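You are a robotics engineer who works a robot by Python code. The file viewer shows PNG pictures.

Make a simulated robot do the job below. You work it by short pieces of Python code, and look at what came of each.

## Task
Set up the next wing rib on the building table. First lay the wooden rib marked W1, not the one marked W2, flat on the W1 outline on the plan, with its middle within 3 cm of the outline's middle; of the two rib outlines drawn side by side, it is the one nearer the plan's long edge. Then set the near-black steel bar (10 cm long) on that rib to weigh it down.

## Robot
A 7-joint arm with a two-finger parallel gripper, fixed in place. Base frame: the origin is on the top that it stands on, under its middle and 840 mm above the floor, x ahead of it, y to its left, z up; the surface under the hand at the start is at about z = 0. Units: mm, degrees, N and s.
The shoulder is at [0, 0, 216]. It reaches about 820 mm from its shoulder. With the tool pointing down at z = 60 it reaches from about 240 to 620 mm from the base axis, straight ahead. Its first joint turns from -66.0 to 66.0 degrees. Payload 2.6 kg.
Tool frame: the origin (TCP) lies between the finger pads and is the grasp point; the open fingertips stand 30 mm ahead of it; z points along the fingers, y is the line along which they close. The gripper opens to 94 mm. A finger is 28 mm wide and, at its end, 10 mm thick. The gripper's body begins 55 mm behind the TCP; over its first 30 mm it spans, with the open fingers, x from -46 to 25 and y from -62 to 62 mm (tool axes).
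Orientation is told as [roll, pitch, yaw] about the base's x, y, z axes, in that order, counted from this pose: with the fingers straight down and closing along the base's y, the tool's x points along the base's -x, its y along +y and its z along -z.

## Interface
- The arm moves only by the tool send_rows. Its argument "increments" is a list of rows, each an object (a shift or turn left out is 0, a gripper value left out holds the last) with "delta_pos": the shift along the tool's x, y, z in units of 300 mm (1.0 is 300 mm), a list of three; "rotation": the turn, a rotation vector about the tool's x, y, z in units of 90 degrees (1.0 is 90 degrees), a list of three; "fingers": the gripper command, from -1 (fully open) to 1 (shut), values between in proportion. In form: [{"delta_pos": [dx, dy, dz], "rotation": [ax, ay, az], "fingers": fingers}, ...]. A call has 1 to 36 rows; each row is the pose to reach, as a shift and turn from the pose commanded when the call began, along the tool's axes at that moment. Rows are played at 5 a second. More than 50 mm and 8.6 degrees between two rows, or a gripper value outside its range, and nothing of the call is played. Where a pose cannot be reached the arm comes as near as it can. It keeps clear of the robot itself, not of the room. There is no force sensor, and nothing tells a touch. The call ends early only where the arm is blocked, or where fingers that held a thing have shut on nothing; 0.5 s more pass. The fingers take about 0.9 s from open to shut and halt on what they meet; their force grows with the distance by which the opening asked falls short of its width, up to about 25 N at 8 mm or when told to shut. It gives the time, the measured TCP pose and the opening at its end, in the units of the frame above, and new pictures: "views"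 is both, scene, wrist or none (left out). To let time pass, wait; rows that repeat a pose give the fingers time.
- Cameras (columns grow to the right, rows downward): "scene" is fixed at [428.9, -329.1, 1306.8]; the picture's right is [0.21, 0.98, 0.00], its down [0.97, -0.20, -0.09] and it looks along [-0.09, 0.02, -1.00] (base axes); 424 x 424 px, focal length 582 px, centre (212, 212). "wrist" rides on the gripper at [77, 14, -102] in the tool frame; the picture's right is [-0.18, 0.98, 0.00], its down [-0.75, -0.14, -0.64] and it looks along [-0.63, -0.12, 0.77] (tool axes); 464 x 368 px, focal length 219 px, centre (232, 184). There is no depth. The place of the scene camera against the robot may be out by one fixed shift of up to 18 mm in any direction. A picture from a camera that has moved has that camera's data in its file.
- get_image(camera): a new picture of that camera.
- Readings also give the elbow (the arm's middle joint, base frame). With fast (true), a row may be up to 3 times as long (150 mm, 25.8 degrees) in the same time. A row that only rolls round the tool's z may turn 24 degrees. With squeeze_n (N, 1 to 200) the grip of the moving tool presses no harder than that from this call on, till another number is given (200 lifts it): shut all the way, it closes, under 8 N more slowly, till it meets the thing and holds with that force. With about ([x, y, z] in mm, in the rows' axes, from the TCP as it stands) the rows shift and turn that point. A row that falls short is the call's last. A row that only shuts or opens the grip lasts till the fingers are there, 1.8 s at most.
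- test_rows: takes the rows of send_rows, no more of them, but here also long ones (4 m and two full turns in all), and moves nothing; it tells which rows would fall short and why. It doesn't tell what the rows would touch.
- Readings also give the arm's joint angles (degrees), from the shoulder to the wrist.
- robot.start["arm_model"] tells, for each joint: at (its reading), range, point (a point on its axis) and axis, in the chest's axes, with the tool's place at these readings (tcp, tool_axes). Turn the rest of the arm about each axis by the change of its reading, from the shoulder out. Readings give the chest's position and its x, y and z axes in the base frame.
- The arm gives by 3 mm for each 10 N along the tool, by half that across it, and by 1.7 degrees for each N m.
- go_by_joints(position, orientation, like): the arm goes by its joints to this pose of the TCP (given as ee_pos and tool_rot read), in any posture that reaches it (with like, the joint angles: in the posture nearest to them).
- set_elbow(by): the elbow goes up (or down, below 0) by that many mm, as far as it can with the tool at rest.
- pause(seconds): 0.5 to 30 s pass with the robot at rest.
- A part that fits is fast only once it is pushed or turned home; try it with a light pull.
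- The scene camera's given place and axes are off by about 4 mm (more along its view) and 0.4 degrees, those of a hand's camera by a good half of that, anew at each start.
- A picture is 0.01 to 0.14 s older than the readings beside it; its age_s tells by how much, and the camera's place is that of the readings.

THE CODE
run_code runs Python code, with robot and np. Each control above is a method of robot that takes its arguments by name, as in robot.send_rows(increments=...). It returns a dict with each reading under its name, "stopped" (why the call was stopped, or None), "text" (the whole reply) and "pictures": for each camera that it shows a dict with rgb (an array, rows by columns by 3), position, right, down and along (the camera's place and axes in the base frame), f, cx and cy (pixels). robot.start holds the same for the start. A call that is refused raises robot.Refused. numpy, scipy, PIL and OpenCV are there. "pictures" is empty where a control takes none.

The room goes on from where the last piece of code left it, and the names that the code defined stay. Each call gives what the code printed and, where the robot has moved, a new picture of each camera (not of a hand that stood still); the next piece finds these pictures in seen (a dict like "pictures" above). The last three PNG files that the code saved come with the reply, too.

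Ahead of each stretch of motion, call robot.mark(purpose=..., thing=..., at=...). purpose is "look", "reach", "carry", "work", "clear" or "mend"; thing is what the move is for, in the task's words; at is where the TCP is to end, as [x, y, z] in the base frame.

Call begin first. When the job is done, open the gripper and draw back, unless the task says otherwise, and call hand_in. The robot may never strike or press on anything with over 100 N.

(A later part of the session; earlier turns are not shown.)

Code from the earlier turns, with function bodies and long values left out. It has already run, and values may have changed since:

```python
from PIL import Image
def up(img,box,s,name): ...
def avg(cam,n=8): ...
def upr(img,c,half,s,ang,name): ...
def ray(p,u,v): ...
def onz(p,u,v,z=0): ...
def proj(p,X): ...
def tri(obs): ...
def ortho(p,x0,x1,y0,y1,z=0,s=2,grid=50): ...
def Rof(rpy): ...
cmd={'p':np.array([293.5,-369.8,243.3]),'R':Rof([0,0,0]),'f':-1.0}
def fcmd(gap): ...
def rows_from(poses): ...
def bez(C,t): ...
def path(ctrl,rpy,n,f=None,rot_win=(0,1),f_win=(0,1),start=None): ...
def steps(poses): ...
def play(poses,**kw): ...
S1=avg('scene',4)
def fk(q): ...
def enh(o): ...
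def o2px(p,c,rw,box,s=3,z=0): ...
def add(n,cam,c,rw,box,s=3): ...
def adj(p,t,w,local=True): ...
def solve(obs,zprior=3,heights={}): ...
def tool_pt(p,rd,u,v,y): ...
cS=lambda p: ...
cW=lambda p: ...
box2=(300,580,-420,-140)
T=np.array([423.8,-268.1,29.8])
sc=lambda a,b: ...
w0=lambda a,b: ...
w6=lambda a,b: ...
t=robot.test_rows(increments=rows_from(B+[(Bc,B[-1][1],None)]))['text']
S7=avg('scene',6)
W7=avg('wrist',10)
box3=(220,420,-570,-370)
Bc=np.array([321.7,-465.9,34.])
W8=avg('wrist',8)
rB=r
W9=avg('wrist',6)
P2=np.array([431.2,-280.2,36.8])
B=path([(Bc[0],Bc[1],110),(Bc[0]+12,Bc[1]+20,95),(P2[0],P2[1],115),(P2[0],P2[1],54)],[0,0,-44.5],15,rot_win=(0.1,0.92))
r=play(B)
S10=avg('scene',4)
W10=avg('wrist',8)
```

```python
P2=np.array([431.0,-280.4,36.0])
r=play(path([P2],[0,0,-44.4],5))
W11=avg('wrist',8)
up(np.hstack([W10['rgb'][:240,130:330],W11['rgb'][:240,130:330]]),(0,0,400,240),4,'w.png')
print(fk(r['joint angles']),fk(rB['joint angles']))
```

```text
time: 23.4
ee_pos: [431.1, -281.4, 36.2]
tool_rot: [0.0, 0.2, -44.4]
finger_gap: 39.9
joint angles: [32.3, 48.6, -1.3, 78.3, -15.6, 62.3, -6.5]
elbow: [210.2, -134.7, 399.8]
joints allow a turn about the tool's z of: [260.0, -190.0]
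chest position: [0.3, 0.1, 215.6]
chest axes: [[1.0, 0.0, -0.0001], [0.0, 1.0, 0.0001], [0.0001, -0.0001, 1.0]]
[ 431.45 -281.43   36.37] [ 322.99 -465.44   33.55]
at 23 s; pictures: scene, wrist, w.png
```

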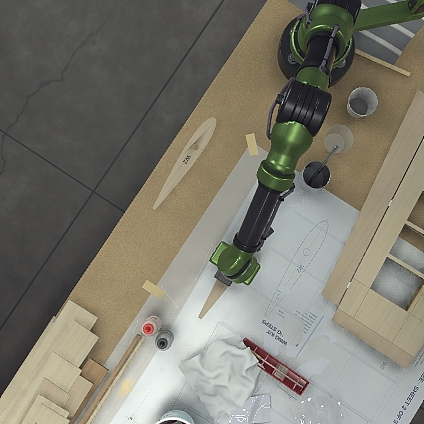

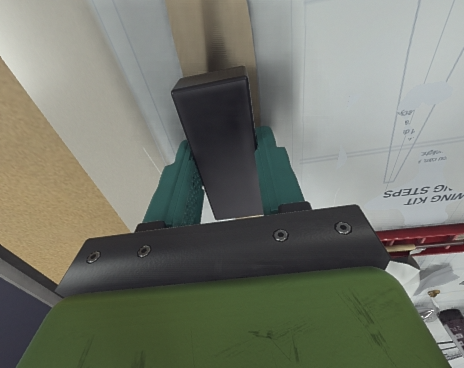

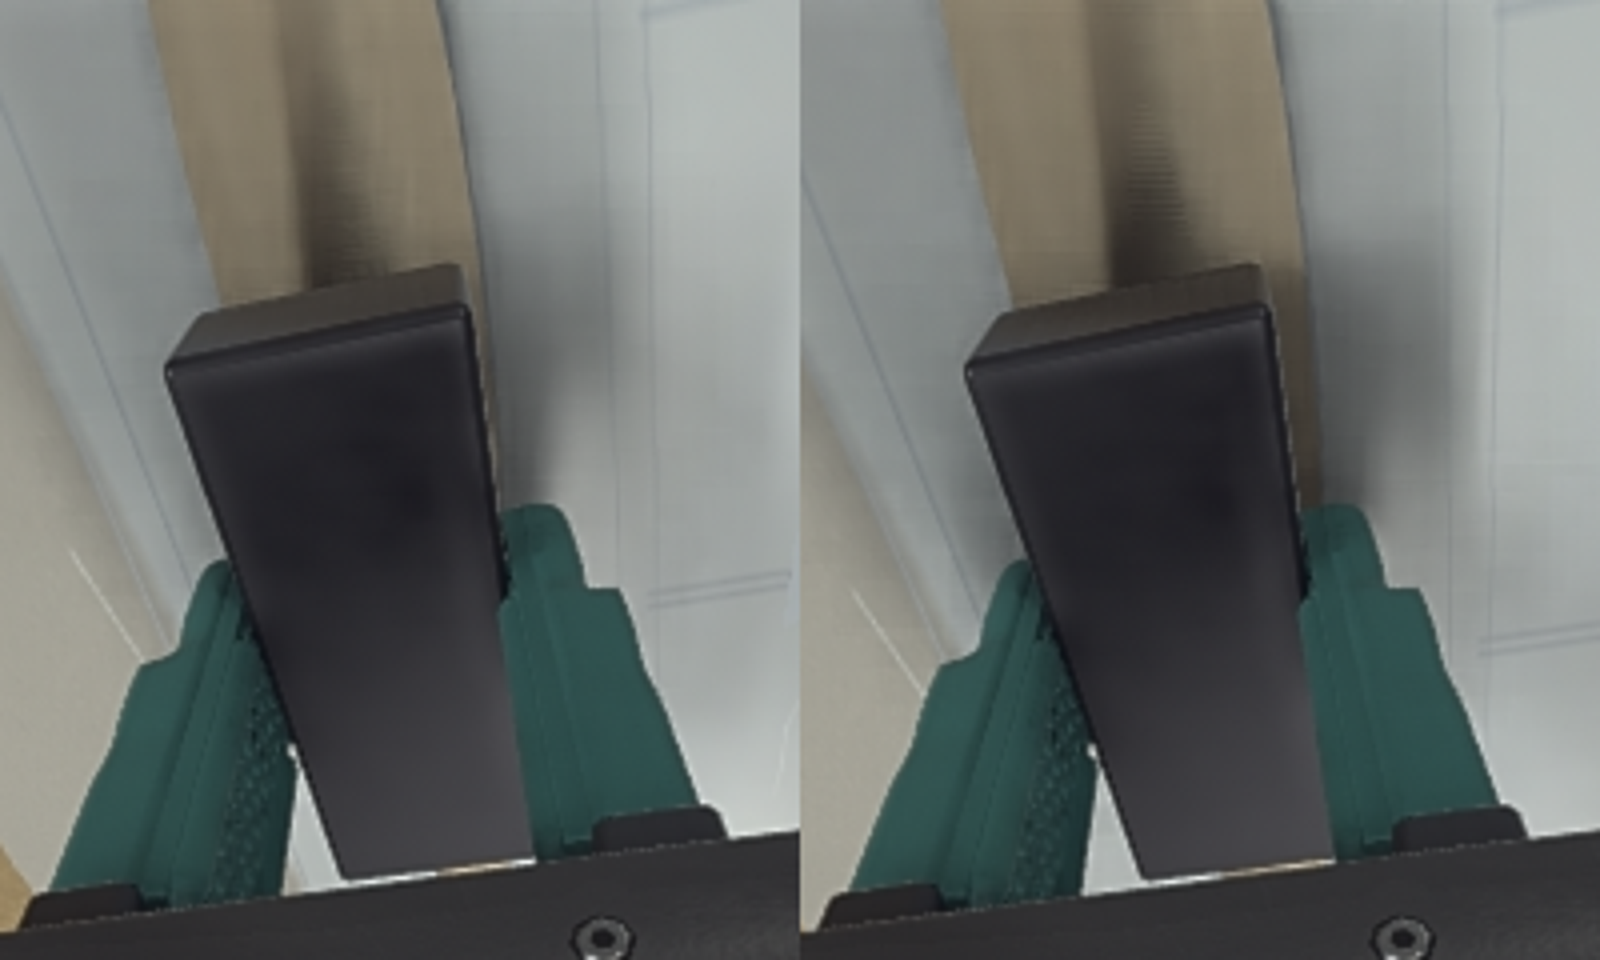

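```python
E=np.array([335.,-310.,190.])
robot.mark(purpose='clear',thing='near-black steel bar',at=E.tolist())
B=[(cmd['p'].copy(),cmd['R'].copy(),-1.0)]+path([(P2[0],P2[1],130),(P2[0],P2[1],170),E],[0,0,-44.4],9)
print(steps(B))
r=play(B)
S12=avg('scene',6); W12=avg('wrist',8)
Image.fromarray(np.hstack([ortho(cS(S1),*box2,0,2.5),ortho(cS(S12),*box2,2,2.5)])).save('os.png')
up(W12['rgb'],(0,0,464,368),3,'w.png')
d=np.abs(S12['rgb']-S1['rgb']).mean(2); Image.fromarray(np.clip(d*6,0,255).astype(np.uint8)).resize((848,848)).save('d.png')
```

```text
[(0.0, 0.0), (6.4, 0.0), (18.3, 0.0), (28.0, 0.0), (34.3, 0.0), (36.2, 0.0), (34.2, 0.0), (28.0, 0.0), (18.3, 0.0), (6.4, 0.0)]
time: 26.5
ee_pos: [334.8, -309.4, 190.5]
tool_rot: [0.1, 0.0, -44.3]
finger_gap: 94.2
joint angles: [39.4, 25.6, -4.6, 87.1, -20.5, 79.8, -22.8]
elbow: [121.4, -100.9, 485.5]
joints allow a turn about the tool's z of: [290.0, -160.0]
chest position: [0.3, 0.1, 215.6]
chest axes: [[1.0, 0.0, 0.0], [0.0, 1.0, 0.0], [0.0, 0.0, 1.0]]
at 27 s; pictures: scene, wrist, os.png, w.png, d.png
```

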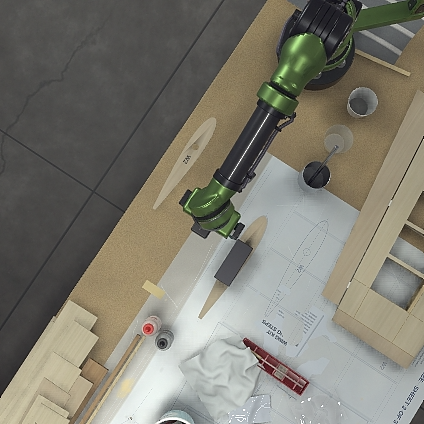

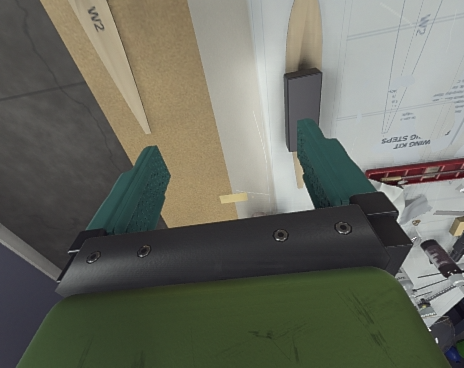

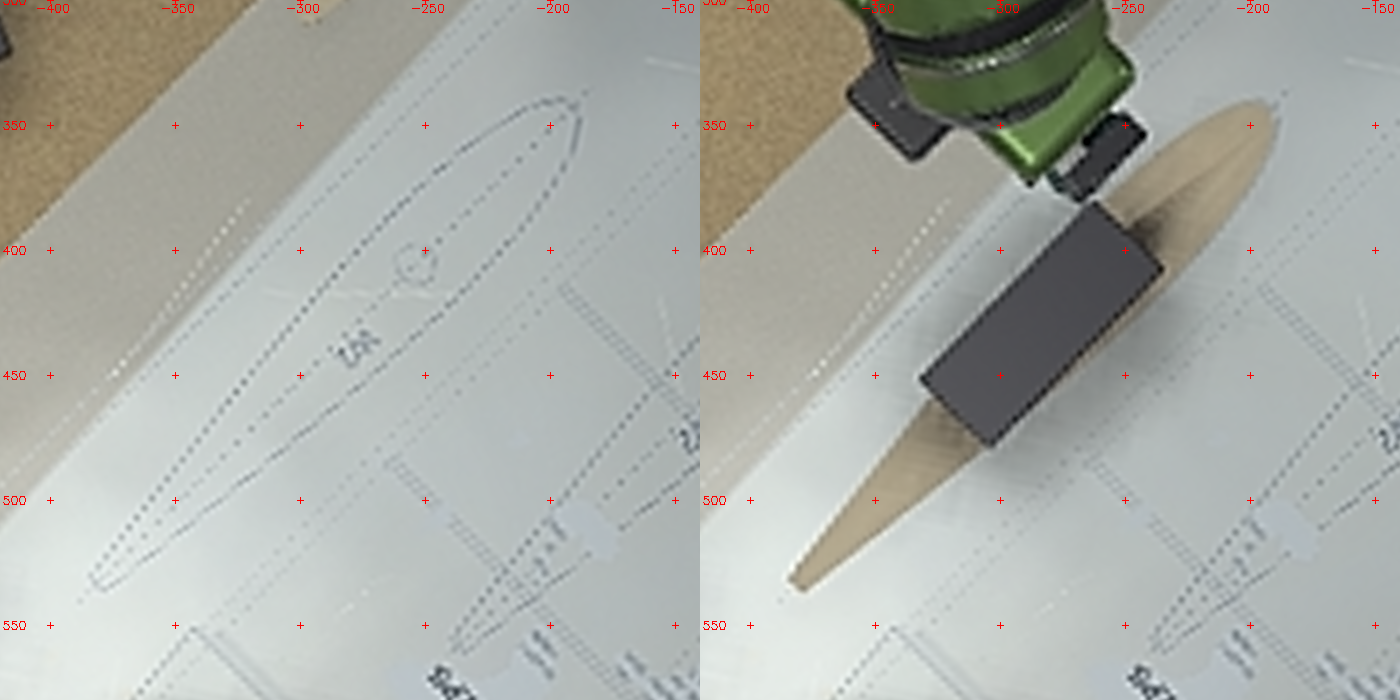

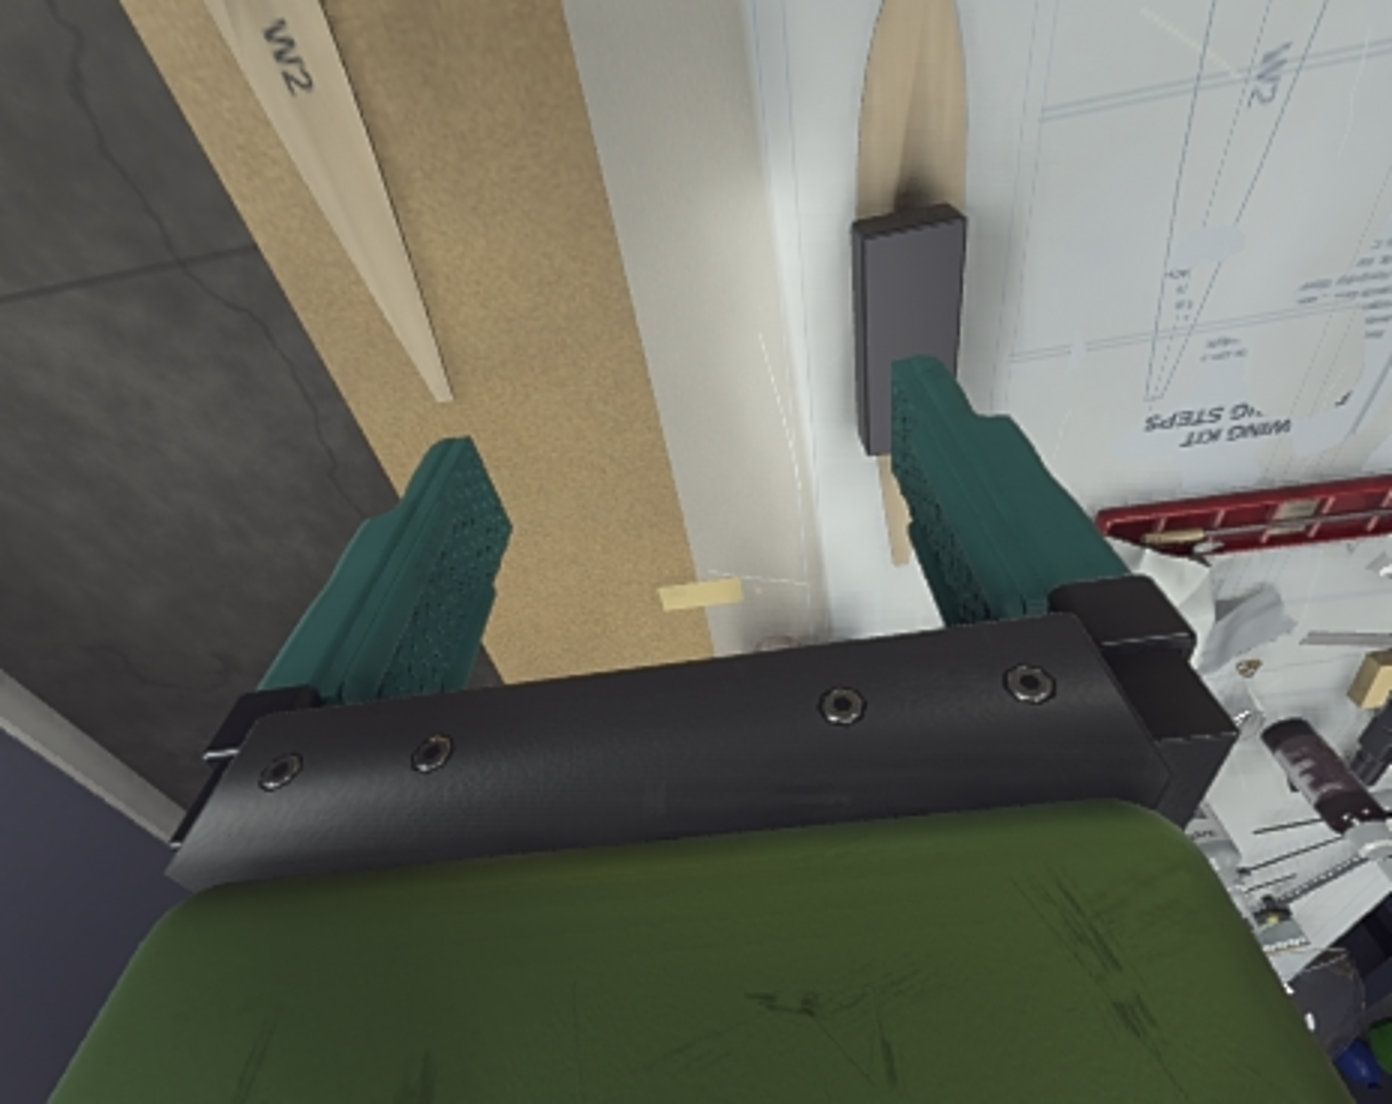

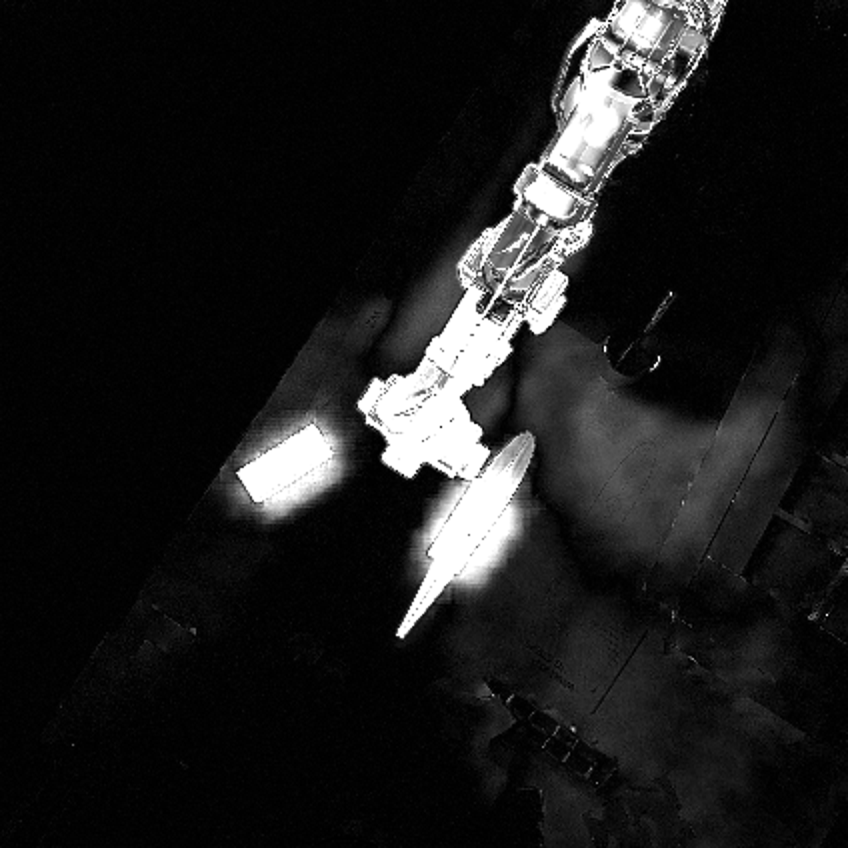

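Request:
hand_in()

```text
Handed in.
```

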